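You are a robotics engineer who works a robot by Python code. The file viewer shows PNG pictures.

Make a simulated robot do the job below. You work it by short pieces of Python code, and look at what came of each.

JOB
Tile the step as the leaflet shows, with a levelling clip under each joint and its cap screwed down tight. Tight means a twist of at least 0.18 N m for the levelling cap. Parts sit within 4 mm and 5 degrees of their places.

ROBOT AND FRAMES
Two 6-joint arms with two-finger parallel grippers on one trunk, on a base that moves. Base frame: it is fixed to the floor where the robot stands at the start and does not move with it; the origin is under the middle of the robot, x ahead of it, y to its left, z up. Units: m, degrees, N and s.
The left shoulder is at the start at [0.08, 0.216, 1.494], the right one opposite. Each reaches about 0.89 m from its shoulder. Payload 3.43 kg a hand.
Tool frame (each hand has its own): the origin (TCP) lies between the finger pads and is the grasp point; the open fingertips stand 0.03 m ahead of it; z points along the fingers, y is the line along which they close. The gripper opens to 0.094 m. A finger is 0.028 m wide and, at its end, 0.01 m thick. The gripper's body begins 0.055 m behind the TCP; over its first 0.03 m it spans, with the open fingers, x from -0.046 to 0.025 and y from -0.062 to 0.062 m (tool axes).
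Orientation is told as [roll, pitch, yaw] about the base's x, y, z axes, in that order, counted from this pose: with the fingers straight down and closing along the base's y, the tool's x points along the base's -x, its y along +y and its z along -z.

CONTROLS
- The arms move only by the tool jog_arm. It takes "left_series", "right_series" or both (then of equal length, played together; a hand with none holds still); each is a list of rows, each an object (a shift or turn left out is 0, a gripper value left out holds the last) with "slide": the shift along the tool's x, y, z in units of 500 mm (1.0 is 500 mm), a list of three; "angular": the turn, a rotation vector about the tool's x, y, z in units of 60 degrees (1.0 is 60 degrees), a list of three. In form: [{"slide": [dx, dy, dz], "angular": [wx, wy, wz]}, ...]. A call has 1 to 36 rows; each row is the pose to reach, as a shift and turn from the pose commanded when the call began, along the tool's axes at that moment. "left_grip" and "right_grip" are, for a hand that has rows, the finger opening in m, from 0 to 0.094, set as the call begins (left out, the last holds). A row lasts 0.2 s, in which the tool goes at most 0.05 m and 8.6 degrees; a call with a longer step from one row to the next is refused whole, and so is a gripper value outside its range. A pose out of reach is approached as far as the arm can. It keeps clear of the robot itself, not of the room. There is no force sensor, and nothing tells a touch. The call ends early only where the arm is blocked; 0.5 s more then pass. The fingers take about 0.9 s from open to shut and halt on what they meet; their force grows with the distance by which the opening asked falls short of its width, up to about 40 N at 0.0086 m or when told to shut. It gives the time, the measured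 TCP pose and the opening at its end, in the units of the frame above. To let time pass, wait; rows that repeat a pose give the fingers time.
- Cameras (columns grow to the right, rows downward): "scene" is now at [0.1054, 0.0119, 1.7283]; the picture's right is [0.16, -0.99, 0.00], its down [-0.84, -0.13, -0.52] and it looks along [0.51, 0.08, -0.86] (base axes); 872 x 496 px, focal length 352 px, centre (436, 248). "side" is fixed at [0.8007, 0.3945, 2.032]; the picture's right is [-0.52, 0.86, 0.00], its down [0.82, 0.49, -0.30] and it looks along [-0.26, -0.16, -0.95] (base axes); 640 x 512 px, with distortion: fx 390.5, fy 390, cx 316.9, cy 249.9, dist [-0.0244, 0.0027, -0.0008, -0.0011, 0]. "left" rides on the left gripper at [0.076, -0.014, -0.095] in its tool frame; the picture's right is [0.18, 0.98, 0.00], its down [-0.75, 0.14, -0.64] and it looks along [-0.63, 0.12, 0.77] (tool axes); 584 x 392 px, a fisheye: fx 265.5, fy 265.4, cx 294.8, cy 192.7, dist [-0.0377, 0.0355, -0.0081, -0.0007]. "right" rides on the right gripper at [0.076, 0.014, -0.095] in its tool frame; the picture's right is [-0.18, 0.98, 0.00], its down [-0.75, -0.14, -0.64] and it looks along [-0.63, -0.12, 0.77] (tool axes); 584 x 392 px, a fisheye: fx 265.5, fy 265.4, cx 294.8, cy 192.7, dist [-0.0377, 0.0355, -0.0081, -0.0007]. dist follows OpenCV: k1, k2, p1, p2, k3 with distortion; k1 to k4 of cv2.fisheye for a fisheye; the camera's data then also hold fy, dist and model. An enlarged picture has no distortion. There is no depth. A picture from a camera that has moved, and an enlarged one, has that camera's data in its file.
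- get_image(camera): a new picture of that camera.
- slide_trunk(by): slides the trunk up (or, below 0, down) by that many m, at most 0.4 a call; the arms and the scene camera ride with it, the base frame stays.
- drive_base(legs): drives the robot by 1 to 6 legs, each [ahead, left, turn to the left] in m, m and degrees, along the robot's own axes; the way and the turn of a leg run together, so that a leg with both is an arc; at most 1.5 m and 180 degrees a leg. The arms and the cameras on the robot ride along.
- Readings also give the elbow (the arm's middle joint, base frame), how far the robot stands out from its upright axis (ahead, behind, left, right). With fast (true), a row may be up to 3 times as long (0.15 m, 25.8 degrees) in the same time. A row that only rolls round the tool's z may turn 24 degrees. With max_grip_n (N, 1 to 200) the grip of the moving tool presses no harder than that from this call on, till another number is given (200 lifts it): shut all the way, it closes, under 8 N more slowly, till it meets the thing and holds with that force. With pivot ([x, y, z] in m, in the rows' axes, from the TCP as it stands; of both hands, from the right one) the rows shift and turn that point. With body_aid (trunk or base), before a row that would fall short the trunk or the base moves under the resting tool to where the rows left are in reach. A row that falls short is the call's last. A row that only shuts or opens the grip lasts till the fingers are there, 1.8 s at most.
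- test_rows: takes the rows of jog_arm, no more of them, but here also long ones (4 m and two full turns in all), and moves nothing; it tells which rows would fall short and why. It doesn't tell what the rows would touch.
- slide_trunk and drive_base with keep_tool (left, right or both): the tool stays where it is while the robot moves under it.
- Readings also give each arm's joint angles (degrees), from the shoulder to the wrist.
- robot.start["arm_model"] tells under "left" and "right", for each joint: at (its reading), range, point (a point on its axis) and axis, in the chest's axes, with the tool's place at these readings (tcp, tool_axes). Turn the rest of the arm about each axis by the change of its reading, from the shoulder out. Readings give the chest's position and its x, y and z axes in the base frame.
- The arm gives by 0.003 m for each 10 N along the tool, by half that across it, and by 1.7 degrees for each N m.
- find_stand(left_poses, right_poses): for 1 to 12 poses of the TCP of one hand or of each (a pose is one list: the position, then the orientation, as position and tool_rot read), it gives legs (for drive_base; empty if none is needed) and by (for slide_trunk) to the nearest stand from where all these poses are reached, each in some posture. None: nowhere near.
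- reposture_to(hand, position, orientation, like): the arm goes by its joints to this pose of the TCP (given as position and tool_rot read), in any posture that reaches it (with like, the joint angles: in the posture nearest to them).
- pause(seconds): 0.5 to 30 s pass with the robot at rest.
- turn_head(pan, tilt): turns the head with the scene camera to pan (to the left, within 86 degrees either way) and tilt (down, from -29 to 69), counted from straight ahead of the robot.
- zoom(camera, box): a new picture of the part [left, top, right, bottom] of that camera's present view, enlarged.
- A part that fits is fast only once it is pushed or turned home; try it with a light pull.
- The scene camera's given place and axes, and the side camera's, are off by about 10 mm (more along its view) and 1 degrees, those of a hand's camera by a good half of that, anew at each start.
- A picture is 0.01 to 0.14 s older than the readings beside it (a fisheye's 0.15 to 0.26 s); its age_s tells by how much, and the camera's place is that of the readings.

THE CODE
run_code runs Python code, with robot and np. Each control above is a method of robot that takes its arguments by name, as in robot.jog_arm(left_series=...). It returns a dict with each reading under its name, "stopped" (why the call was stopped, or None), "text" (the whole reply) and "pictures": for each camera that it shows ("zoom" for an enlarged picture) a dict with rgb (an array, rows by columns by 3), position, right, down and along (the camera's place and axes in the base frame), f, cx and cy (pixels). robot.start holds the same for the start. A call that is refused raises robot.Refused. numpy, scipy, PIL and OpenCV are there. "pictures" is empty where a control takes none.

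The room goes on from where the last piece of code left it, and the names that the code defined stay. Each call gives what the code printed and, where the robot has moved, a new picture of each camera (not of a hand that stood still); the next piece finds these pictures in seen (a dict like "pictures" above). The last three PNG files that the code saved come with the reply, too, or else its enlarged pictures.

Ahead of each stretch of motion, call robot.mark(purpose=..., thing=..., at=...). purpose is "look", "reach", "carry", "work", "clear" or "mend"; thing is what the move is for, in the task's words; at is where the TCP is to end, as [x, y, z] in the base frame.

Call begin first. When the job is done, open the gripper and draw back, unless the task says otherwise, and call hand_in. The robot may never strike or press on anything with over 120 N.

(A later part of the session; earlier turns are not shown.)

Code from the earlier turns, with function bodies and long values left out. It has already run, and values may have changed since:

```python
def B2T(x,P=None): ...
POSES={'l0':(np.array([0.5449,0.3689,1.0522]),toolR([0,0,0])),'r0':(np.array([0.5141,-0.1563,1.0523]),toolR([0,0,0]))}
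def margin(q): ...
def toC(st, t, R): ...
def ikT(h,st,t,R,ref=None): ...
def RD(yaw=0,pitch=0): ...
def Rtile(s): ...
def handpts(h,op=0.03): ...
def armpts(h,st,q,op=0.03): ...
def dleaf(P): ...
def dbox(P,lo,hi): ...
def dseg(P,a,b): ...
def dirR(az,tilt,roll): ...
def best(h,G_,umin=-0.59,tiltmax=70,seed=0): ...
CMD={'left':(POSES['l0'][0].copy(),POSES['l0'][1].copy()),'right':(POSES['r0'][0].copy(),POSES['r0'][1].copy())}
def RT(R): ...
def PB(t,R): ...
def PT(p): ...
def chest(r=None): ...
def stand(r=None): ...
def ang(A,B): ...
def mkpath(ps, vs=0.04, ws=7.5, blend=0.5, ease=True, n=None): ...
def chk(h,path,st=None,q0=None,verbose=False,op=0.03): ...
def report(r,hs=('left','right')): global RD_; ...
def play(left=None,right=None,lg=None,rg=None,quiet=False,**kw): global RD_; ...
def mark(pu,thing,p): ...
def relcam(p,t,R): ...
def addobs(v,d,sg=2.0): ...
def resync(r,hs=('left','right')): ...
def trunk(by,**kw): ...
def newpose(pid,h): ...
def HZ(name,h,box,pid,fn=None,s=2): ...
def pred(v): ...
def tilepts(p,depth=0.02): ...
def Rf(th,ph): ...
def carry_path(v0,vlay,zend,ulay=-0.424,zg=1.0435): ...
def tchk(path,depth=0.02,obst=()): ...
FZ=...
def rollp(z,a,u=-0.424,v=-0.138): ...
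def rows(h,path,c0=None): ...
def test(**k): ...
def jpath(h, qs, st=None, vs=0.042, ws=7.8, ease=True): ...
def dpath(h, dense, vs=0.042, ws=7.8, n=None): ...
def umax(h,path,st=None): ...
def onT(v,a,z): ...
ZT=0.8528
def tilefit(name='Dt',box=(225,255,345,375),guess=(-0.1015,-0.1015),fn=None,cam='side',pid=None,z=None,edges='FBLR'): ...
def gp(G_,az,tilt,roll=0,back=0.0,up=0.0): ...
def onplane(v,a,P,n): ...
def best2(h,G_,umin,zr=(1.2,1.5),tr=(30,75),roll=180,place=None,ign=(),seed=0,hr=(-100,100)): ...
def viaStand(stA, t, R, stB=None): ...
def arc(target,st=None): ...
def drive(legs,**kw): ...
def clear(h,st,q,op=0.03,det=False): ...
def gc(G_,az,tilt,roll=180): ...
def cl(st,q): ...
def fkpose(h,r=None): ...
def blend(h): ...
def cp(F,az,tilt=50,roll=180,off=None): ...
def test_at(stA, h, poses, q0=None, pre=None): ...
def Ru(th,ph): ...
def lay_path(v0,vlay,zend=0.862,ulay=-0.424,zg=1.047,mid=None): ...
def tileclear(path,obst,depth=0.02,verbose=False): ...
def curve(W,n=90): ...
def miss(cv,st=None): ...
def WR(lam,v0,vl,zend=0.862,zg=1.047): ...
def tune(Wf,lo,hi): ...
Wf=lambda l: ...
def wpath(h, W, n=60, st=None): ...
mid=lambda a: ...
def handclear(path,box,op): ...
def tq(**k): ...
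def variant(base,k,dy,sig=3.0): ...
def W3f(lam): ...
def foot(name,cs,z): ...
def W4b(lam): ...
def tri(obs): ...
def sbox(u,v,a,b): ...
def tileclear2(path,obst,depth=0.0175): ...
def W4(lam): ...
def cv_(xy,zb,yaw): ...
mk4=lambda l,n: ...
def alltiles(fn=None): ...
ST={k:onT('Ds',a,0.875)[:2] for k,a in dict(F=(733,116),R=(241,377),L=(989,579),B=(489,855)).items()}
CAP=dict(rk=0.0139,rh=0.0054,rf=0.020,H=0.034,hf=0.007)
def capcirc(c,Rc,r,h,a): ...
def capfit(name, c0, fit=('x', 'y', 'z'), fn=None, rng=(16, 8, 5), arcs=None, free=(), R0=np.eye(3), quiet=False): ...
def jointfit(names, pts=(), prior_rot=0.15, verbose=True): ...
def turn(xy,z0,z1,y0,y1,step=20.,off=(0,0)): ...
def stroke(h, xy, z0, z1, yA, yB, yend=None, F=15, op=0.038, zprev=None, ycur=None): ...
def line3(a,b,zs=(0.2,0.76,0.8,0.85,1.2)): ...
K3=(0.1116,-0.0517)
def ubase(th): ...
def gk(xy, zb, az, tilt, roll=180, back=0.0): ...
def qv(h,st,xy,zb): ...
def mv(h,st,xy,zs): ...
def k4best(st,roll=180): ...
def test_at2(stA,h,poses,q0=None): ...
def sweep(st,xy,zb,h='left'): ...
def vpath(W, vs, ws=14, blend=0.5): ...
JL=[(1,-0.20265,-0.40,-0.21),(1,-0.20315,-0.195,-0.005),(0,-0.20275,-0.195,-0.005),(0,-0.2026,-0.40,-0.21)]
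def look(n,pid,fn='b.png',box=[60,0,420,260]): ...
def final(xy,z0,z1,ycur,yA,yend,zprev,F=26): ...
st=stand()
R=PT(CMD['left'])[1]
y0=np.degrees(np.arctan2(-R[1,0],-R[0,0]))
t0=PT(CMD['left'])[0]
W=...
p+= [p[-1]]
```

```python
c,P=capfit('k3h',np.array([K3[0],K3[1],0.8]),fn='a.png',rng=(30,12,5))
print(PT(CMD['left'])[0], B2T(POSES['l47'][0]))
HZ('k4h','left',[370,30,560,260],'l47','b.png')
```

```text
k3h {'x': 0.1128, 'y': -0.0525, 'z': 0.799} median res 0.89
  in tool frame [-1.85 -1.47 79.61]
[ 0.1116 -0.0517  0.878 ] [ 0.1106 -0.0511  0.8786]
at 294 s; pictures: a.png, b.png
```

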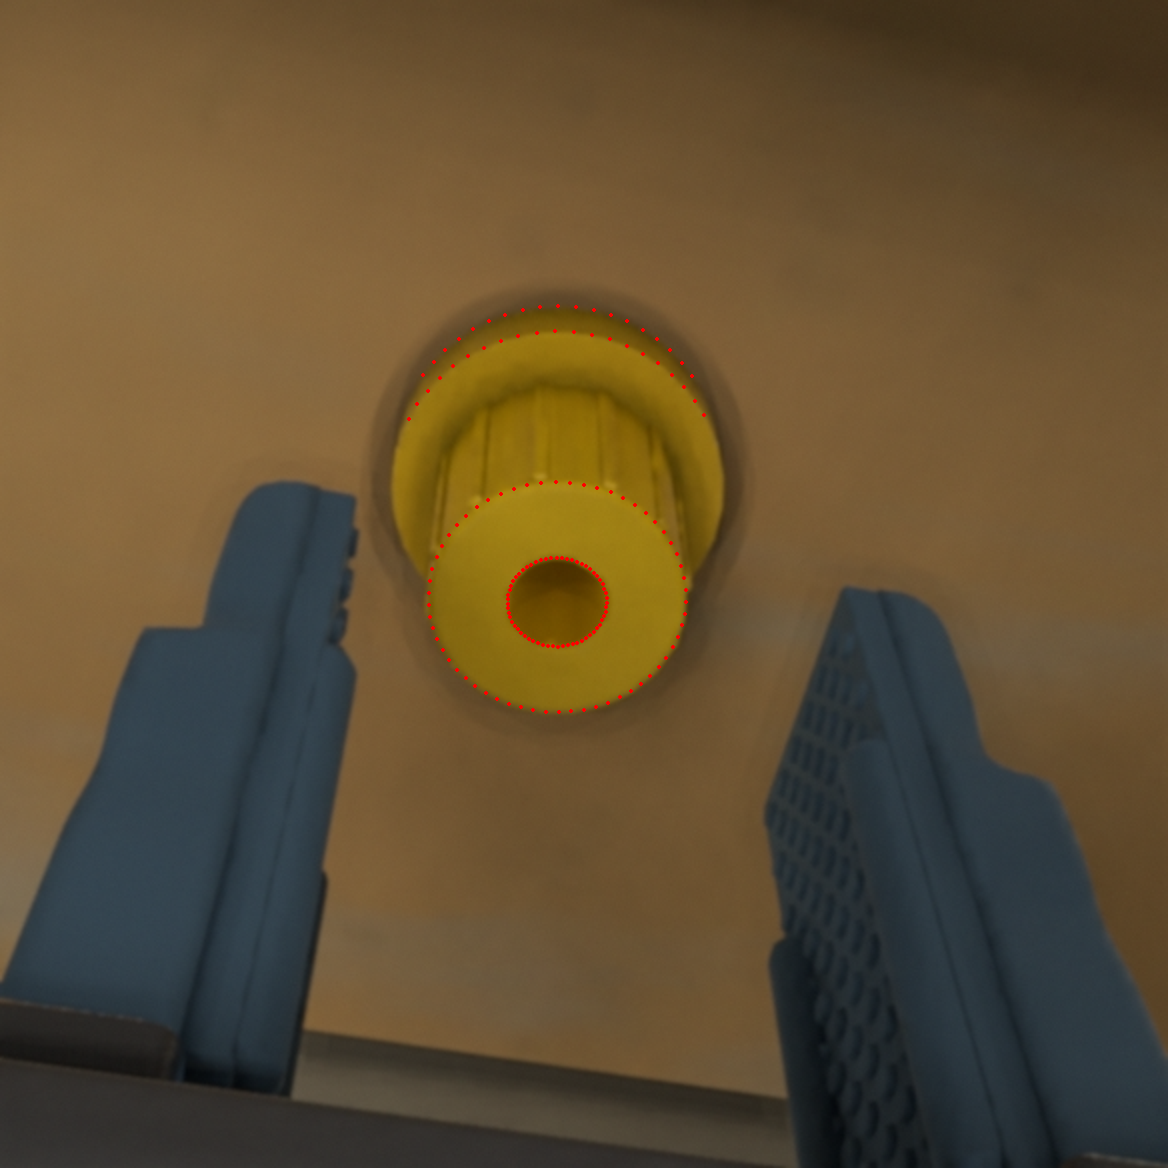

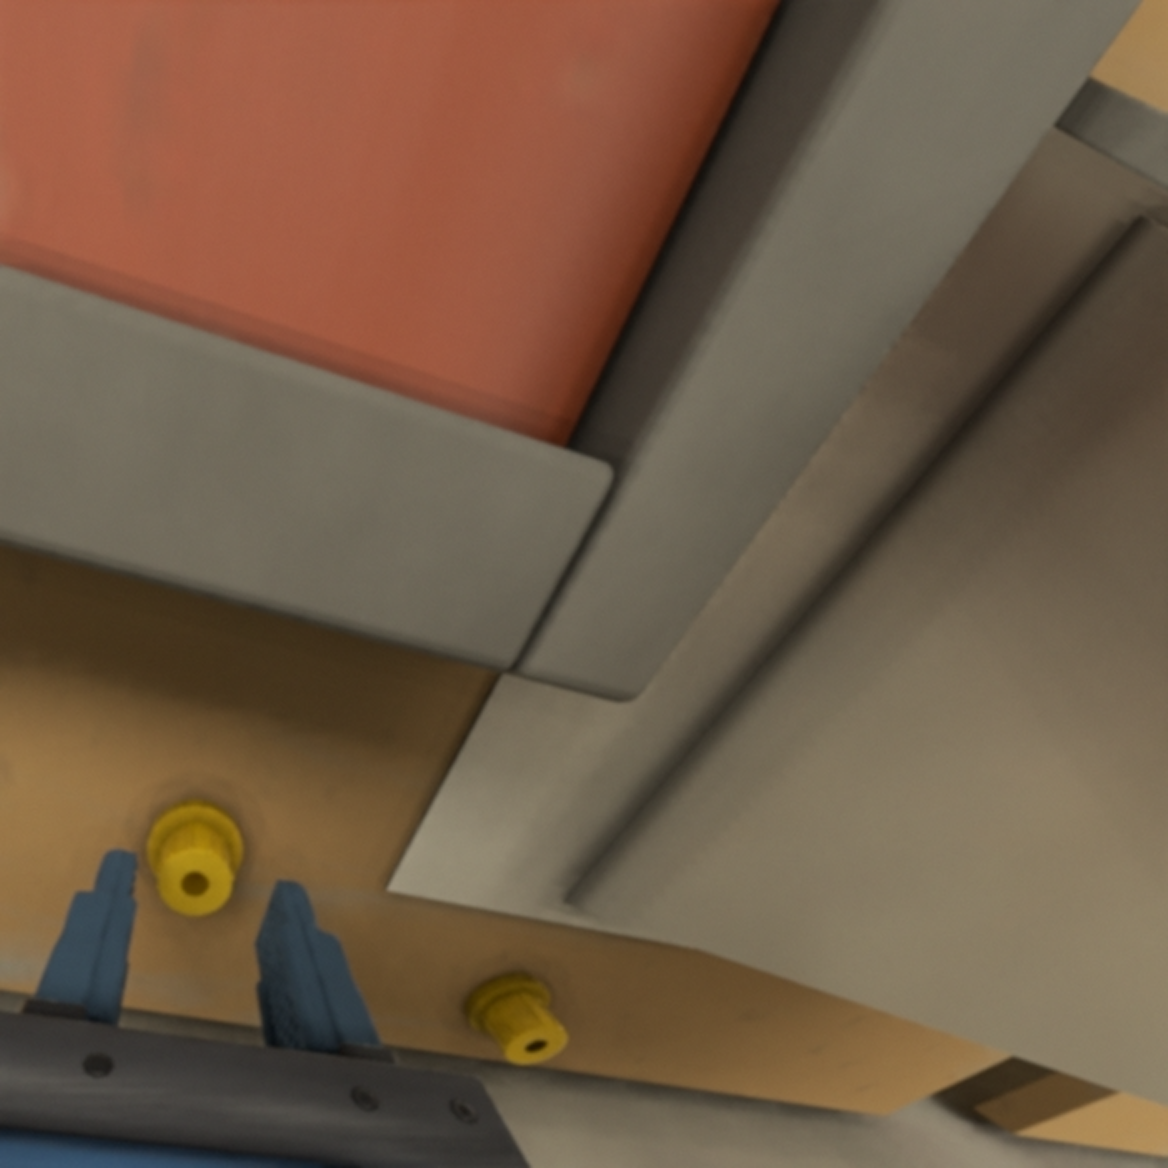

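```python
xy=np.array(K3)+[0.0013,-0.0013]
p=[cv_(xy,z,0) for z in(0.826,0.812,0.802,0.7995)]
mark('reach','levelling cap',p[-1]); play(left=p,quiet=True)
play(left=[CMD['left']],lg=0.0,max_grip_n=20)
HZ('k3g','left',[245,80,355,205],'l48','a.png')
c,P=capfit('k3g',np.array([xy[0],xy[1],0.8]),fn='a.png',arcs=[('rk','H',-50,50),('rk','H',150,210),('rh','H',-180,180),('rf','hf',-45,45),('rf',None,-45,45)],rng=(30,12,5))
```

```text
left cmdT [ 0.1129 -0.053   0.8425] read-cmd [-1.8  0.8 -0.1] rot [ 0.1  -0.1  -0.16] fk-cmd [-0.2  1.8 -0.1] [ 0.01 -0.19 -0.02] open 0.0256 q [51.7, 26.6, 0.0, 56.6, 0.0, -83.0, -1.4]
t 296.1 stand [ -0.6109  -0.1398 -50.321    1.4289]
k3g {'x': 0.1111, 'y': -0.0523, 'z': 0.7998} median res 0.71
  in tool frame [ 0.14 -0.13 42.65]
at 296 s; pictures: scene, left, side, a.png
```

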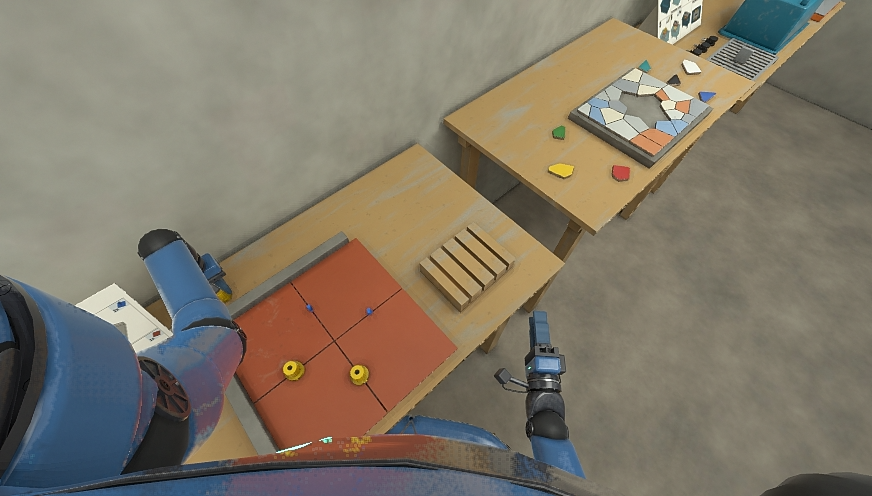

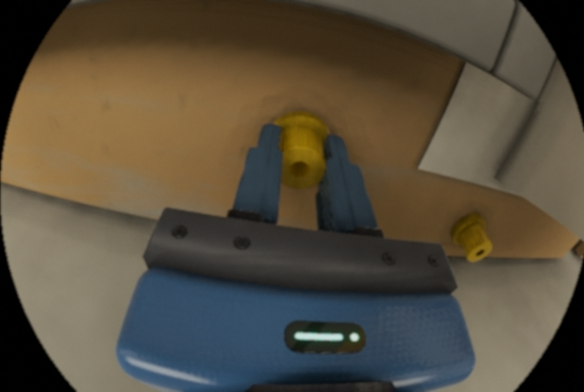

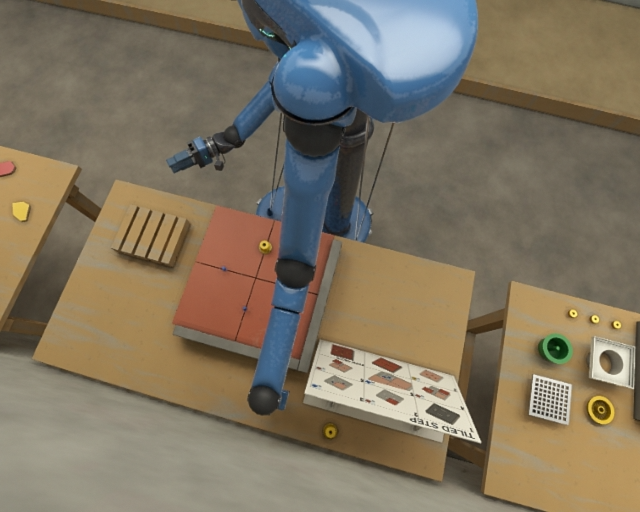

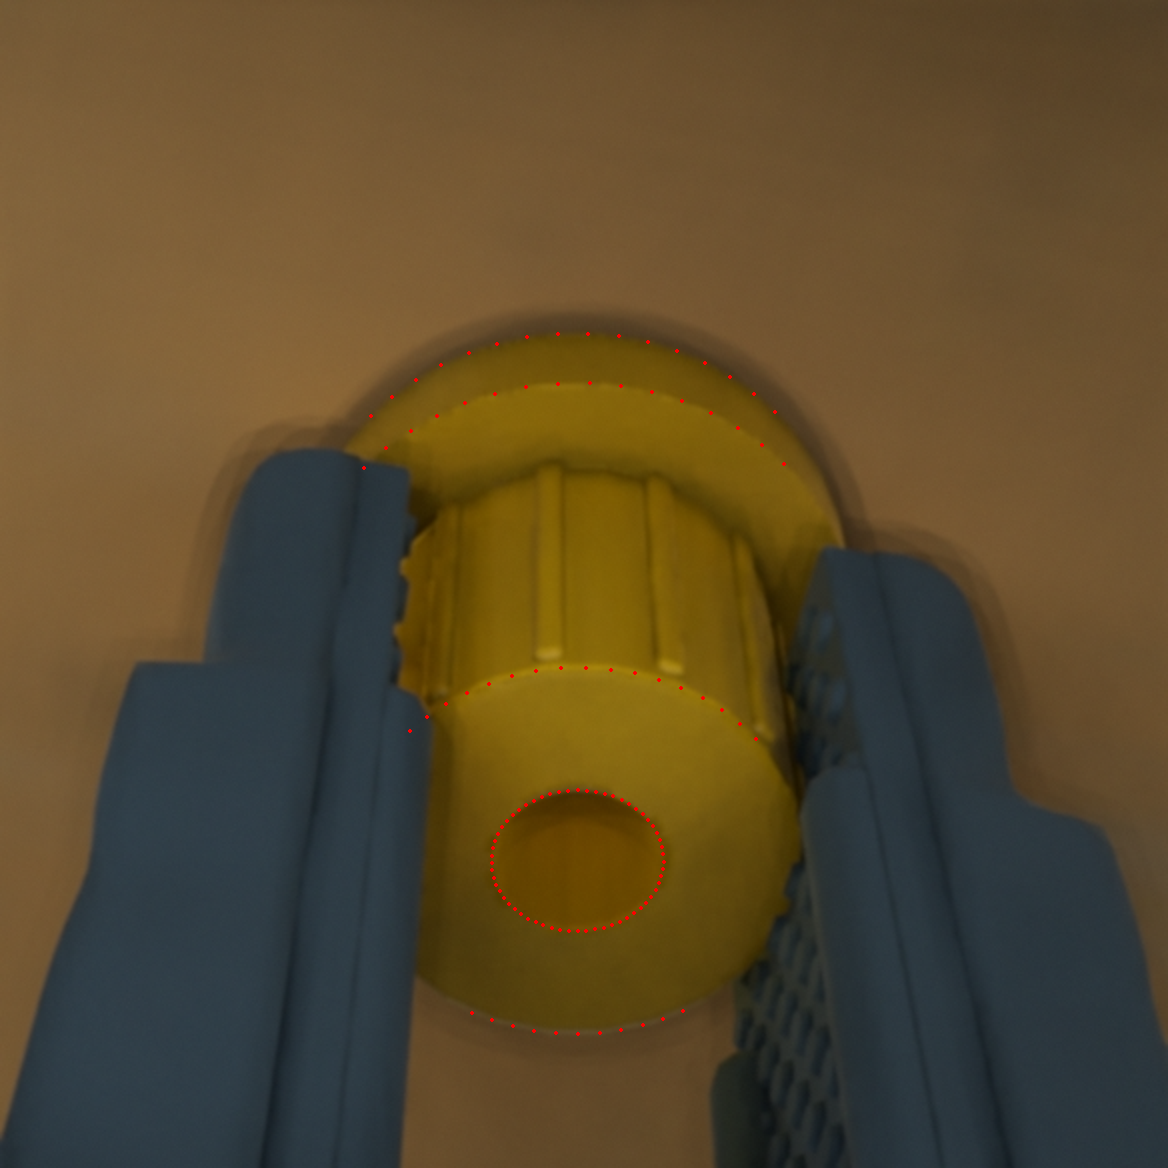

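```python
st=stand(); q=qv('left',st,ST['R'],0.8635); yA=st[2]+q[0]+168; print(q.round(1),yA)
xR=ST['R']
W=[(xy[0],xy[1],0.7995,0),(xy[0],xy[1],0.85,10),(xy[0]-0.01,xy[1]-0.02,0.893,22),(-0.10,-0.235,0.893,85),(xR[0],xR[1],0.890,yA-3),(xR[0],xR[1],0.883,yA)]
p=vpath(W,[0.03,0.035,0.042,0.035,0.008],ws=8.3); p+=[p[-1]]
chk('left',p,op=0.026,verbose=False)
print([tuple(PT(x)[0].round(3)) for x in p[:9]])
if test(left=p):
    mark('carry','levelling cap',p[-1]); play(left=p)
```

```text
[  -1.2   -7.2    0.   112.2    0.  -105.     1.2] 116.50015459111935
left rows 18 margin 4.0 max dq 14 {'leaf': 0.05, 'wall': 0.067, 'kerb': 0.033, 'strut': 0.123, 'k4': 0.148, 'rack': 0.261, 'elbow-bed': 0.129, 'k3': -0.003} end q [  -1.   -7.    0.  115.    0. -109.  168.]
[(np.float64(0.113), np.float64(-0.053), np.float64(0.852)), (np.float64(0.113), np.float64(-0.053), np.float64(0.879)), (np.float64(0.109), np.float64(-0.06), np.float64(0.908)), (np.float64(0.099), np.float64(-0.075), np.float64(0.932)), (np.float64(0.076), np.float64(-0.095), np.float64(0.936)), (np.float64(0.049), np.float64(-0.116), np.float64(0.936)), (np.float64(0.023), np.float64(-0.136), np.float64(0.936)), (np.float64(-0.003), np.float64(-0.157), np.float64(0.936)), (np.float64(-0.029), np.float64(-0.178), np.float64(0.936))]
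every row is in reach
left cmdT [-0.2026 -0.3042  0.926 ] read-cmd [ 0.3 -1.   2. ] rot [ 0.   -0.22  0.14] fk-cmd [-0.3  0.6  0.2] [ 0.04 -0.2   0.14] open 0.0255 q [-1.3, -6.8, 0.0, 115.4, -0.2, -108.5, 168.2]
t 299.9 stand [ -0.6108  -0.1397 -50.321    1.4289]
at 300 s; pictures: scene, left, side
```

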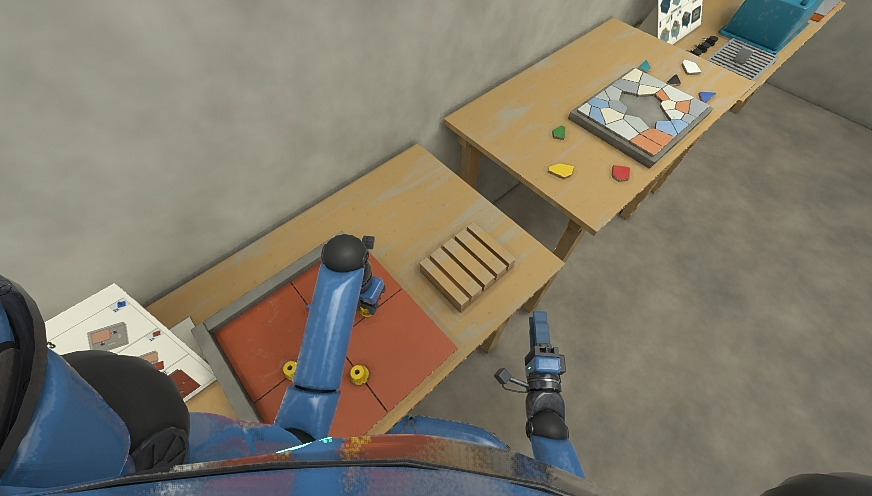

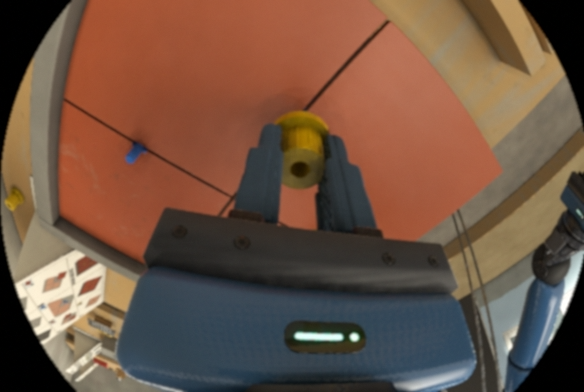

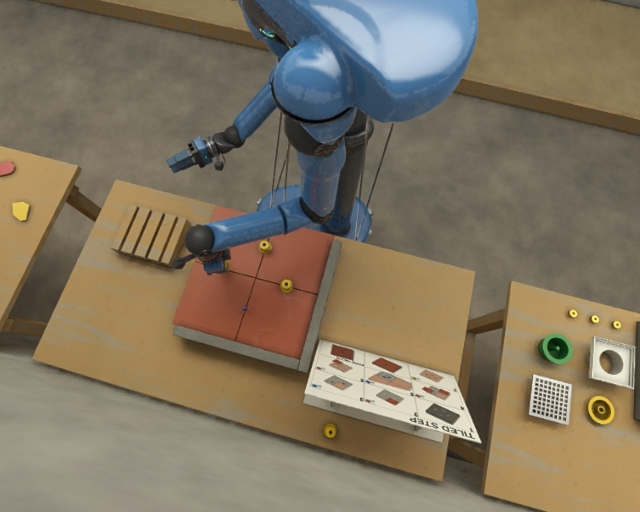

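```python
JL=[(1,-0.2028,-0.4,-0.21),(1,-0.20325,-0.195,-0.005),(0,-0.20255,-0.195,-0.005),(0,-0.2026,-0.4,-0.21)]
c=look('k3s','l49',box=[80,10,410,230])
FZ('k3sc','scene',[335,280,405,340],'c.png')
```

```text
k3s {'x': -0.2019, 'y': -0.3056, 'z': 0.8863} median res 1.51
  in tool frame [ 0.54 -0.05 41.75]
n 42 shift [-1.2   0.47  0.73] rot [ 0.03  0.12 -0.47] res mm 0.03 true TCP [-0.2035 -0.3047  0.9287]
cap underside [-0.2032 -0.3051  0.887 ]
at 300 s; pictures: b.png, a.png, c.png
```

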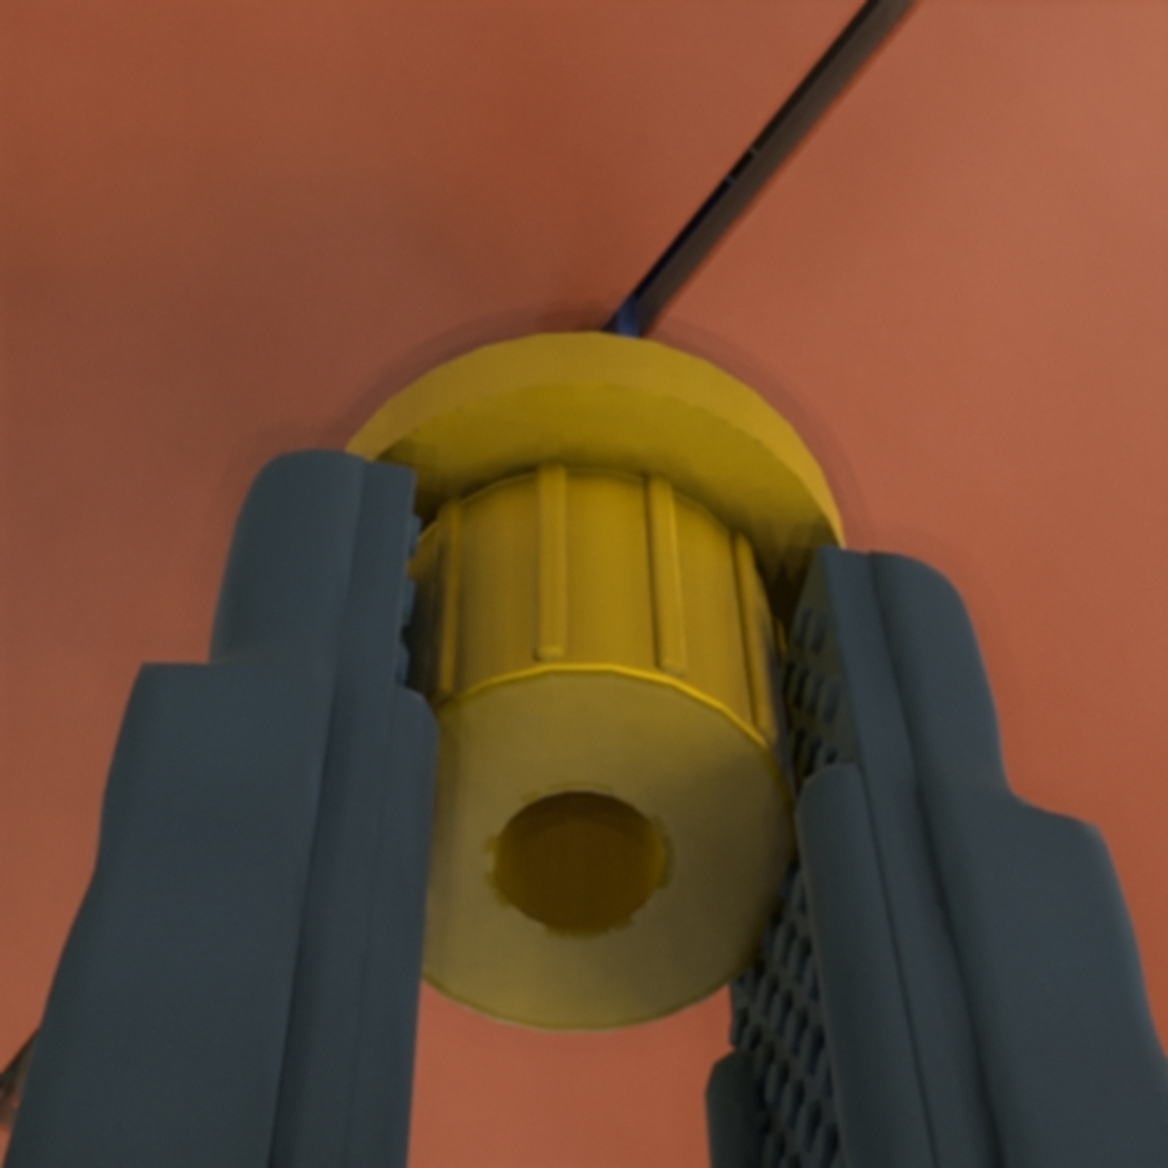

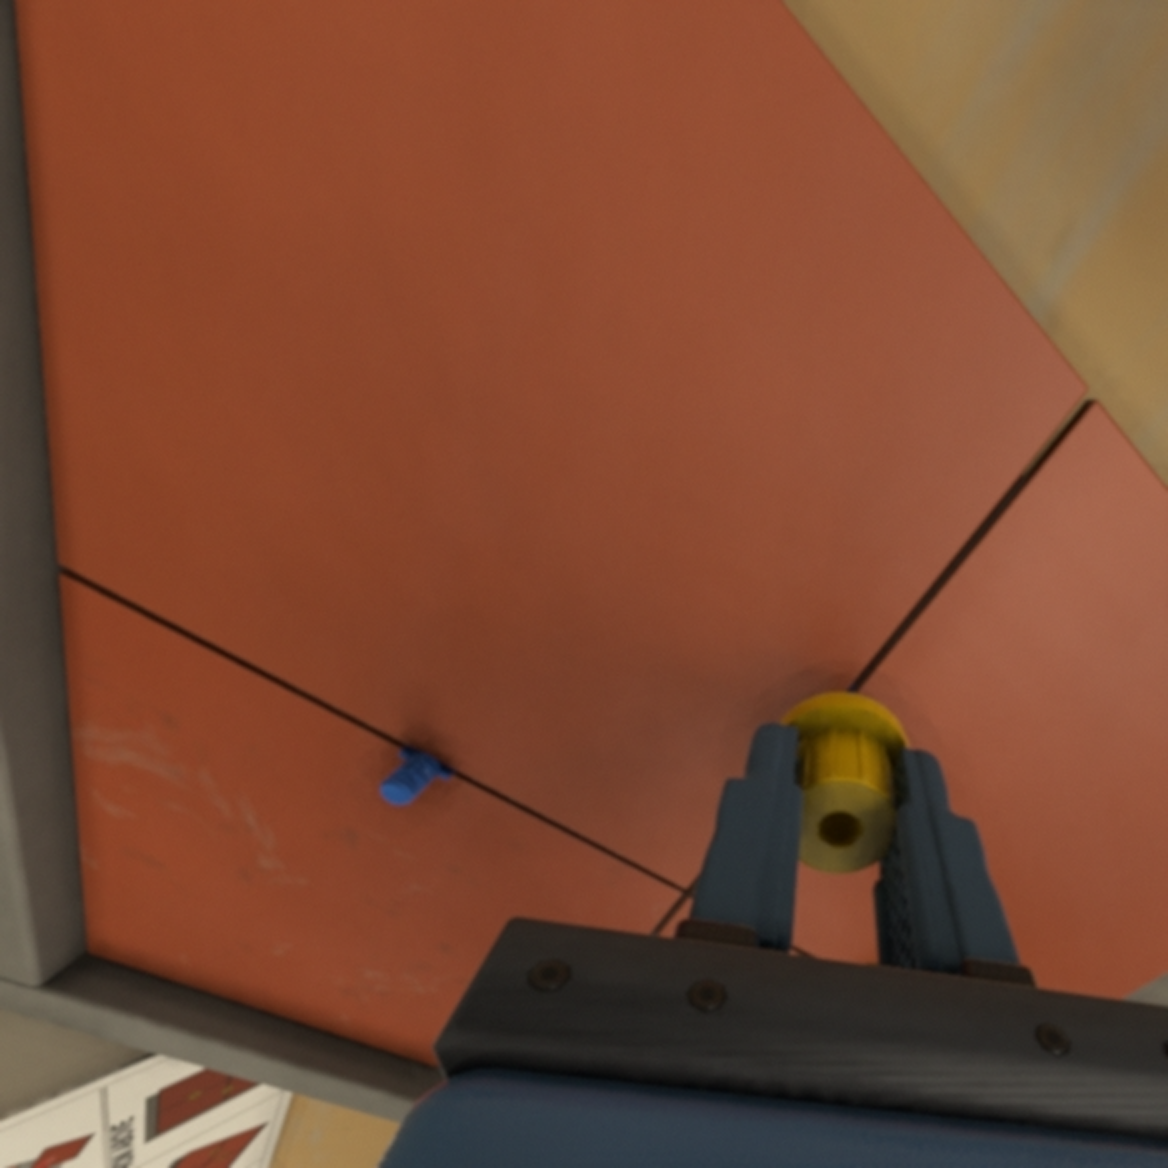

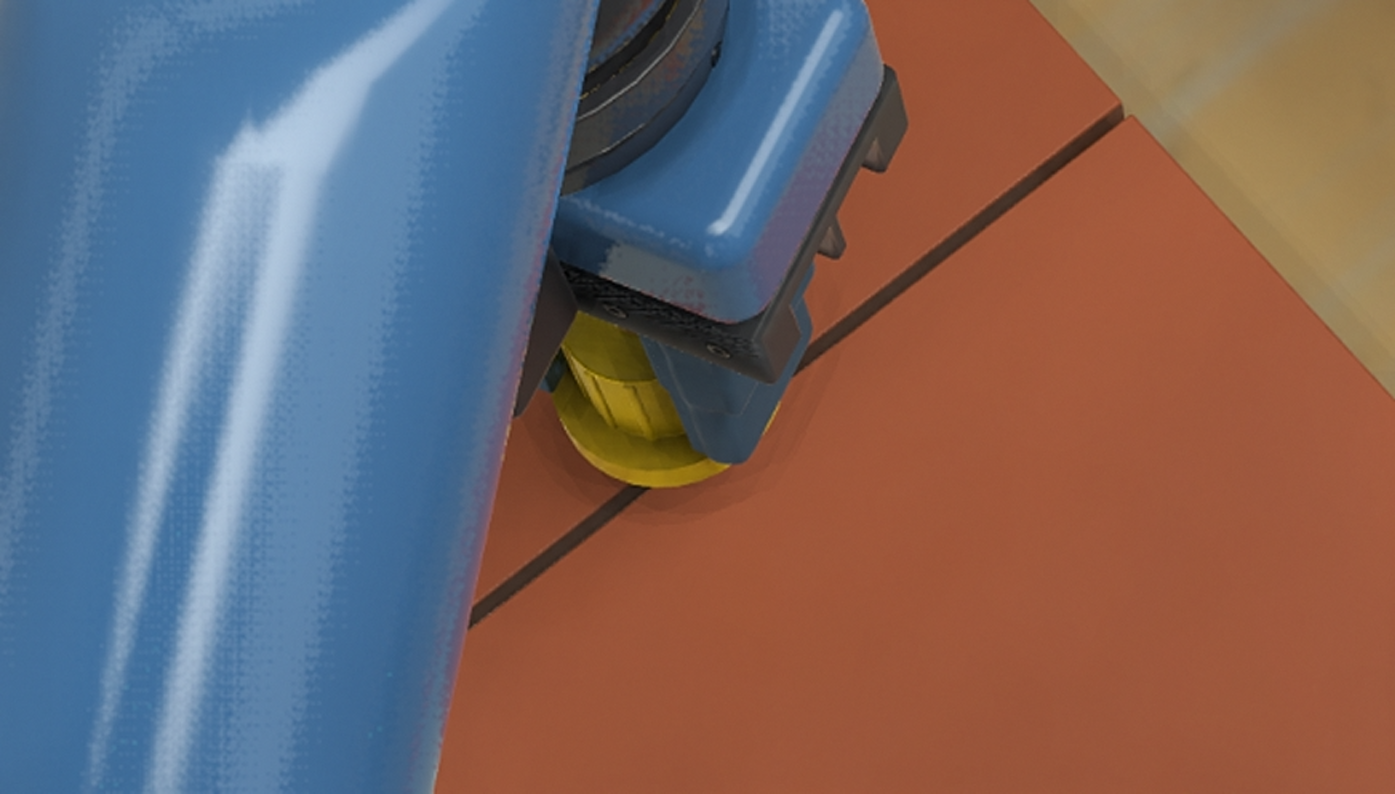

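```python
pts=[('k3sw',np.array([394,792.]),np.array([-0.1015,-0.2028,0.875])),('k3sw',np.array([1091,395.]),np.array([-0.2026,-0.4052,ZT]))]
for pr_ in (0.15,0.5):
    cor=jointfit(['k3sw','k3s'],pts=pts,prior_rot=pr_)
    t,R=POSES['l49']; print(cor(B2T(t+R@np.array([0.00014,-0.00013,0.04265]))).round(4))
print(CAP)
```

```text
n 42 shift [-1.15  0.34  0.91] rot [ 0.01  0.12 -0.47] res mm 0.03 true TCP [-0.2035 -0.3048  0.9289]
[-0.2032 -0.3049  0.8863]
n 42 shift [-0.98  0.76  1.17] rot [-0.21  0.2  -0.4 ] res mm 0.03 true TCP [-0.2033 -0.3044  0.9292]
[-0.2031 -0.3046  0.8865]
{'rk': 0.014, 'rh': 0.0054, 'rf': 0.02, 'H': 0.034, 'hf': 0.008}
at 300 s; pictures: none, as the robot has not moved
```

```python
xyR=np.array([-0.2022,-0.3038])
p=[cv_(xyR,z,yA) for z in(0.879,0.873,0.868,0.8645,0.8635,0.8635)]
mark('carry','levelling cap',p[-1]); play(left=p)
c=look('k3t','l50',box=[80,10,410,230])
```

```text
left cmdT [-0.2022 -0.3038  0.9065] read-cmd [-0.7 -0.3  1.6] rot [-0.05 -0.36  0.04] fk-cmd [ 0.2 -1.2  3.2] [-0.14 -0.5   0.16] open 0.0255 q [-1.2, -7.3, 0.0, 112.6, -0.3, -104.9, 168.1]
t 301.2 stand [ -0.6116  -0.1406 -50.321    1.4302]
k3t {'x': -0.2024, 'y': -0.3047, 'z': 0.8666} median res 1.72
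  in tool frame [ 0.61 -0.03 41.52]
n 39 shift [-0.05  0.3   0.33] rot [0.07 0.18 0.07] res mm 0.03 true TCP [-0.203  -0.3038  0.9084]
cap underside [-0.2026 -0.3043  0.8669]
at 301 s; pictures: scene, left, side, b.png, a.png
```

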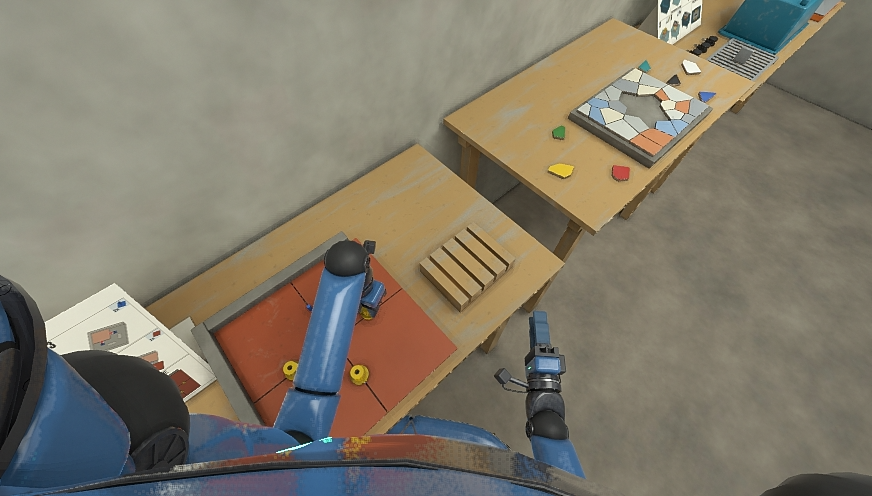

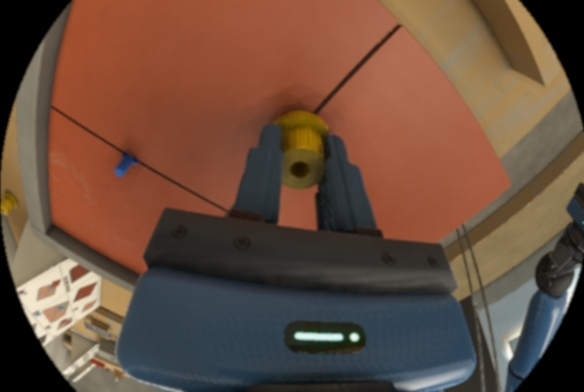

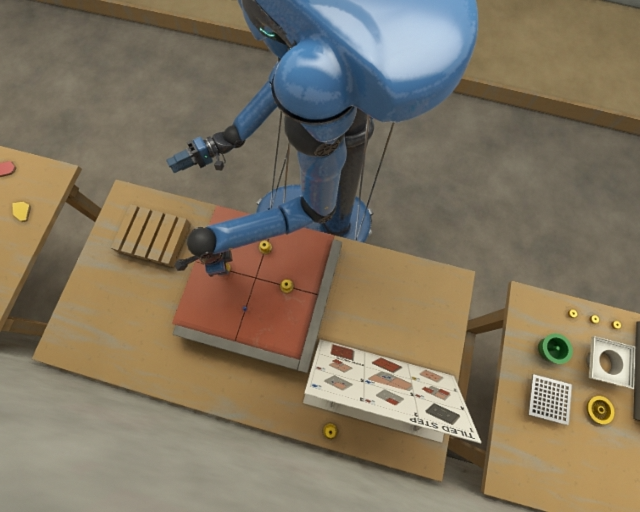

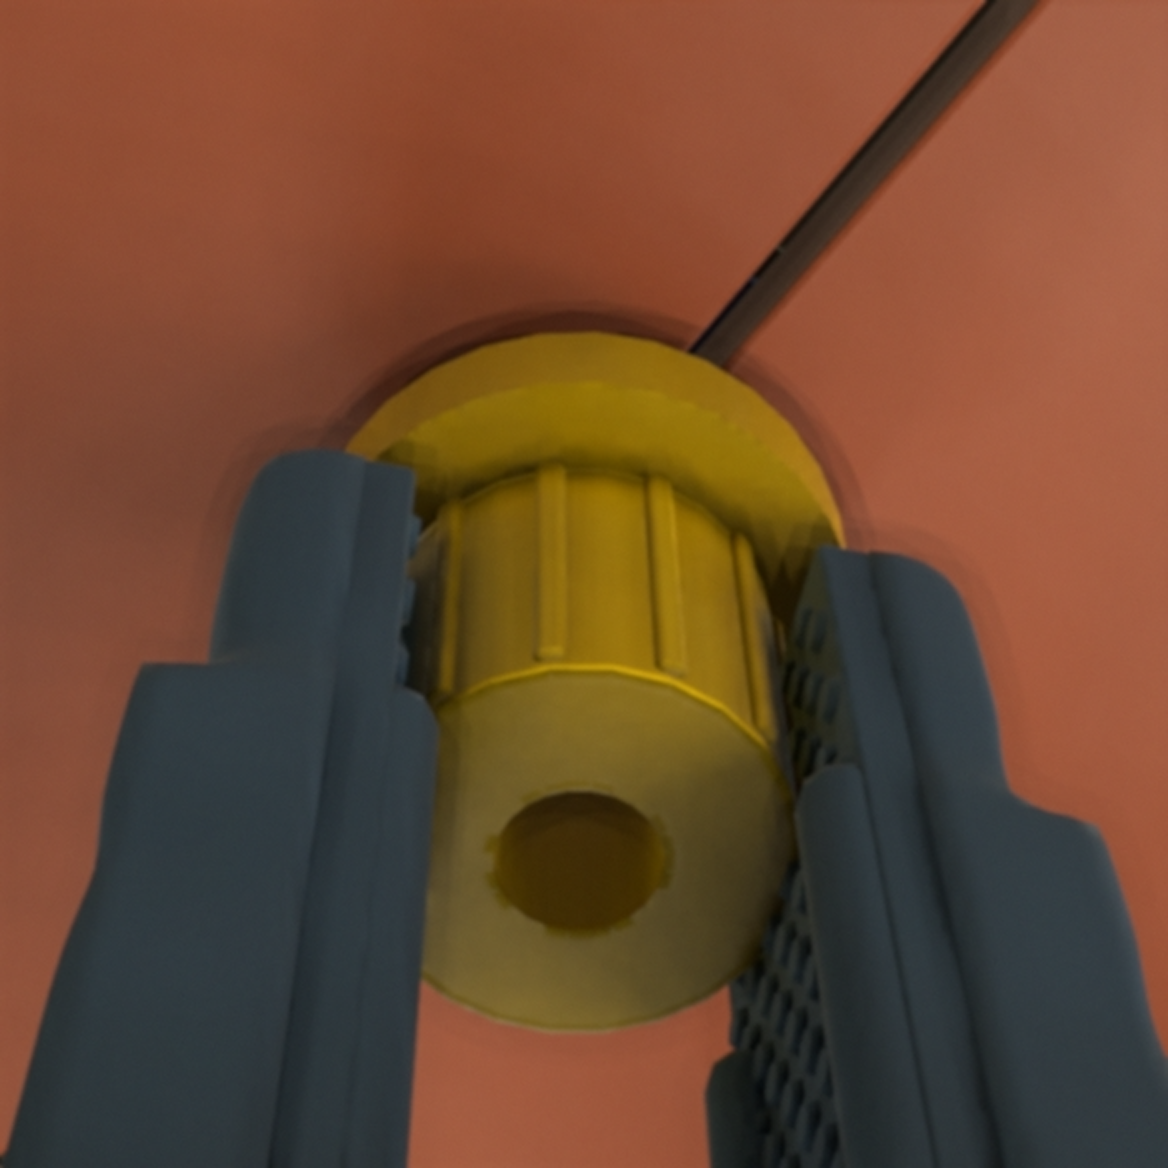

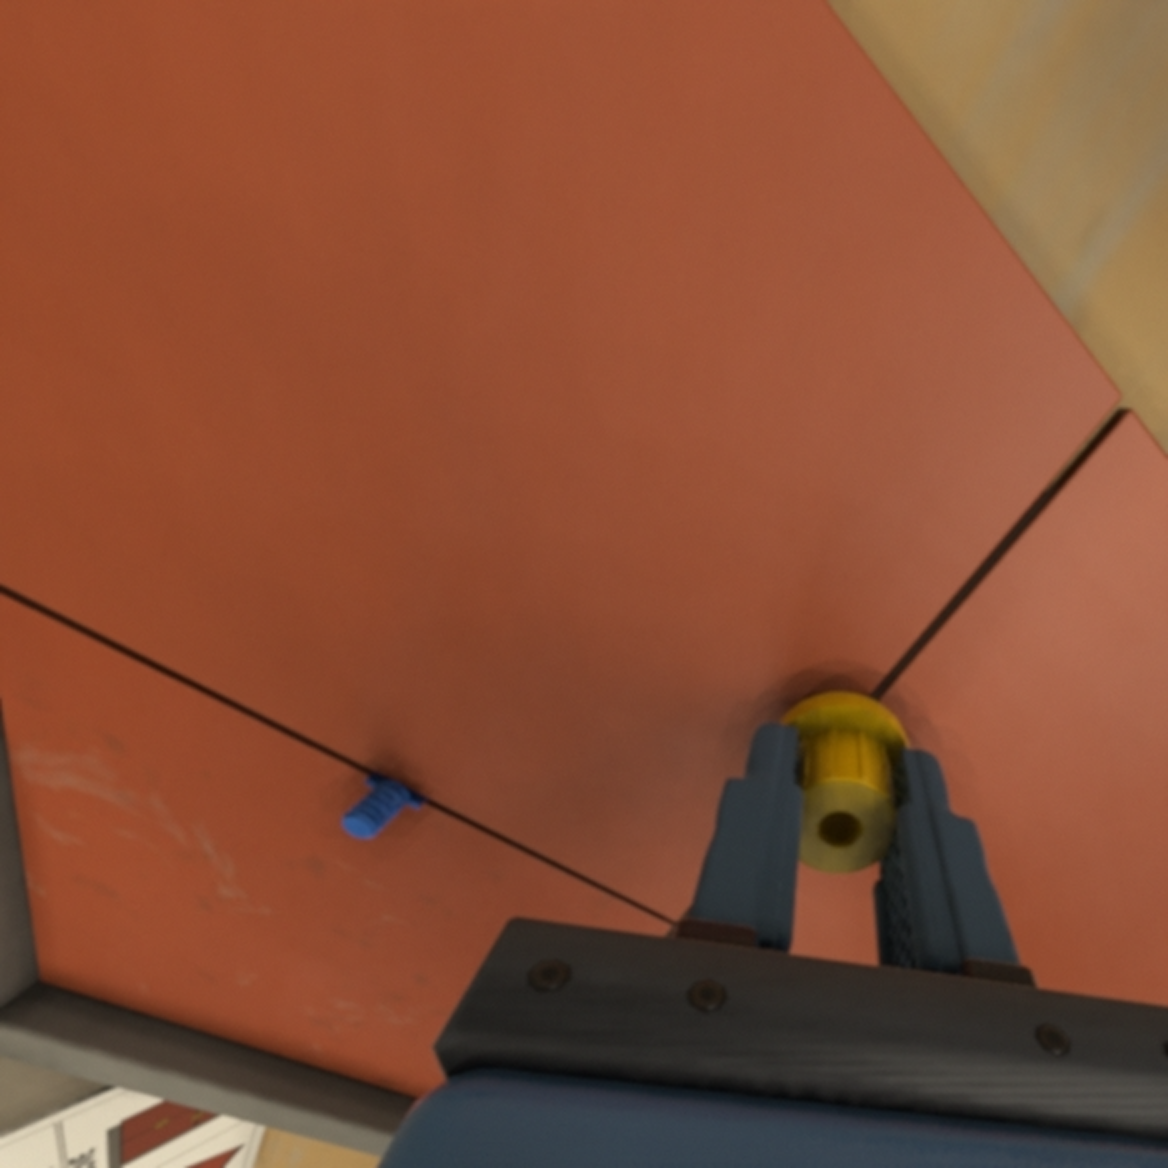

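```python
yB=yA-337
p=turn(xyR,0.8635,0.8610,yA,yB,step=23); p+=[p[-1]]
if test(left=p):
    mark('work','levelling cap',p[-1]); play(left=p)
    c=look('k3u','l51',box=[80,10,500,260])
```

```text
every row is in reach
left cmdT [-0.2022 -0.3038  0.904 ] read-cmd [-0.3  1.5  0.6] rot [-0.06 -0.08 -0.06] fk-cmd [-0.9  1.4  1.2] [-0.08 -0.19  0.  ] open 0.0255 q [-1.0, -7.5, 0.0, 112.2, -0.1, -104.5, -169.2]
t 304.8 stand [ -0.6117  -0.1397 -50.321    1.4293]
k3u {'x': -0.2021, 'y': -0.3025, 'z': 0.8625} median res 1.28
  in tool frame [ 0.34 -0.07 42.14]
n 13 shift [ 4.31  0.62 -0.41] rot [ 0.01 -0.01  0.04] res mm 0.78 true TCP [-0.1982 -0.3017  0.9042]
cap underside [-0.1978 -0.3019  0.8621]
at 305 s; pictures: scene, left, side, b.png, a.png
```

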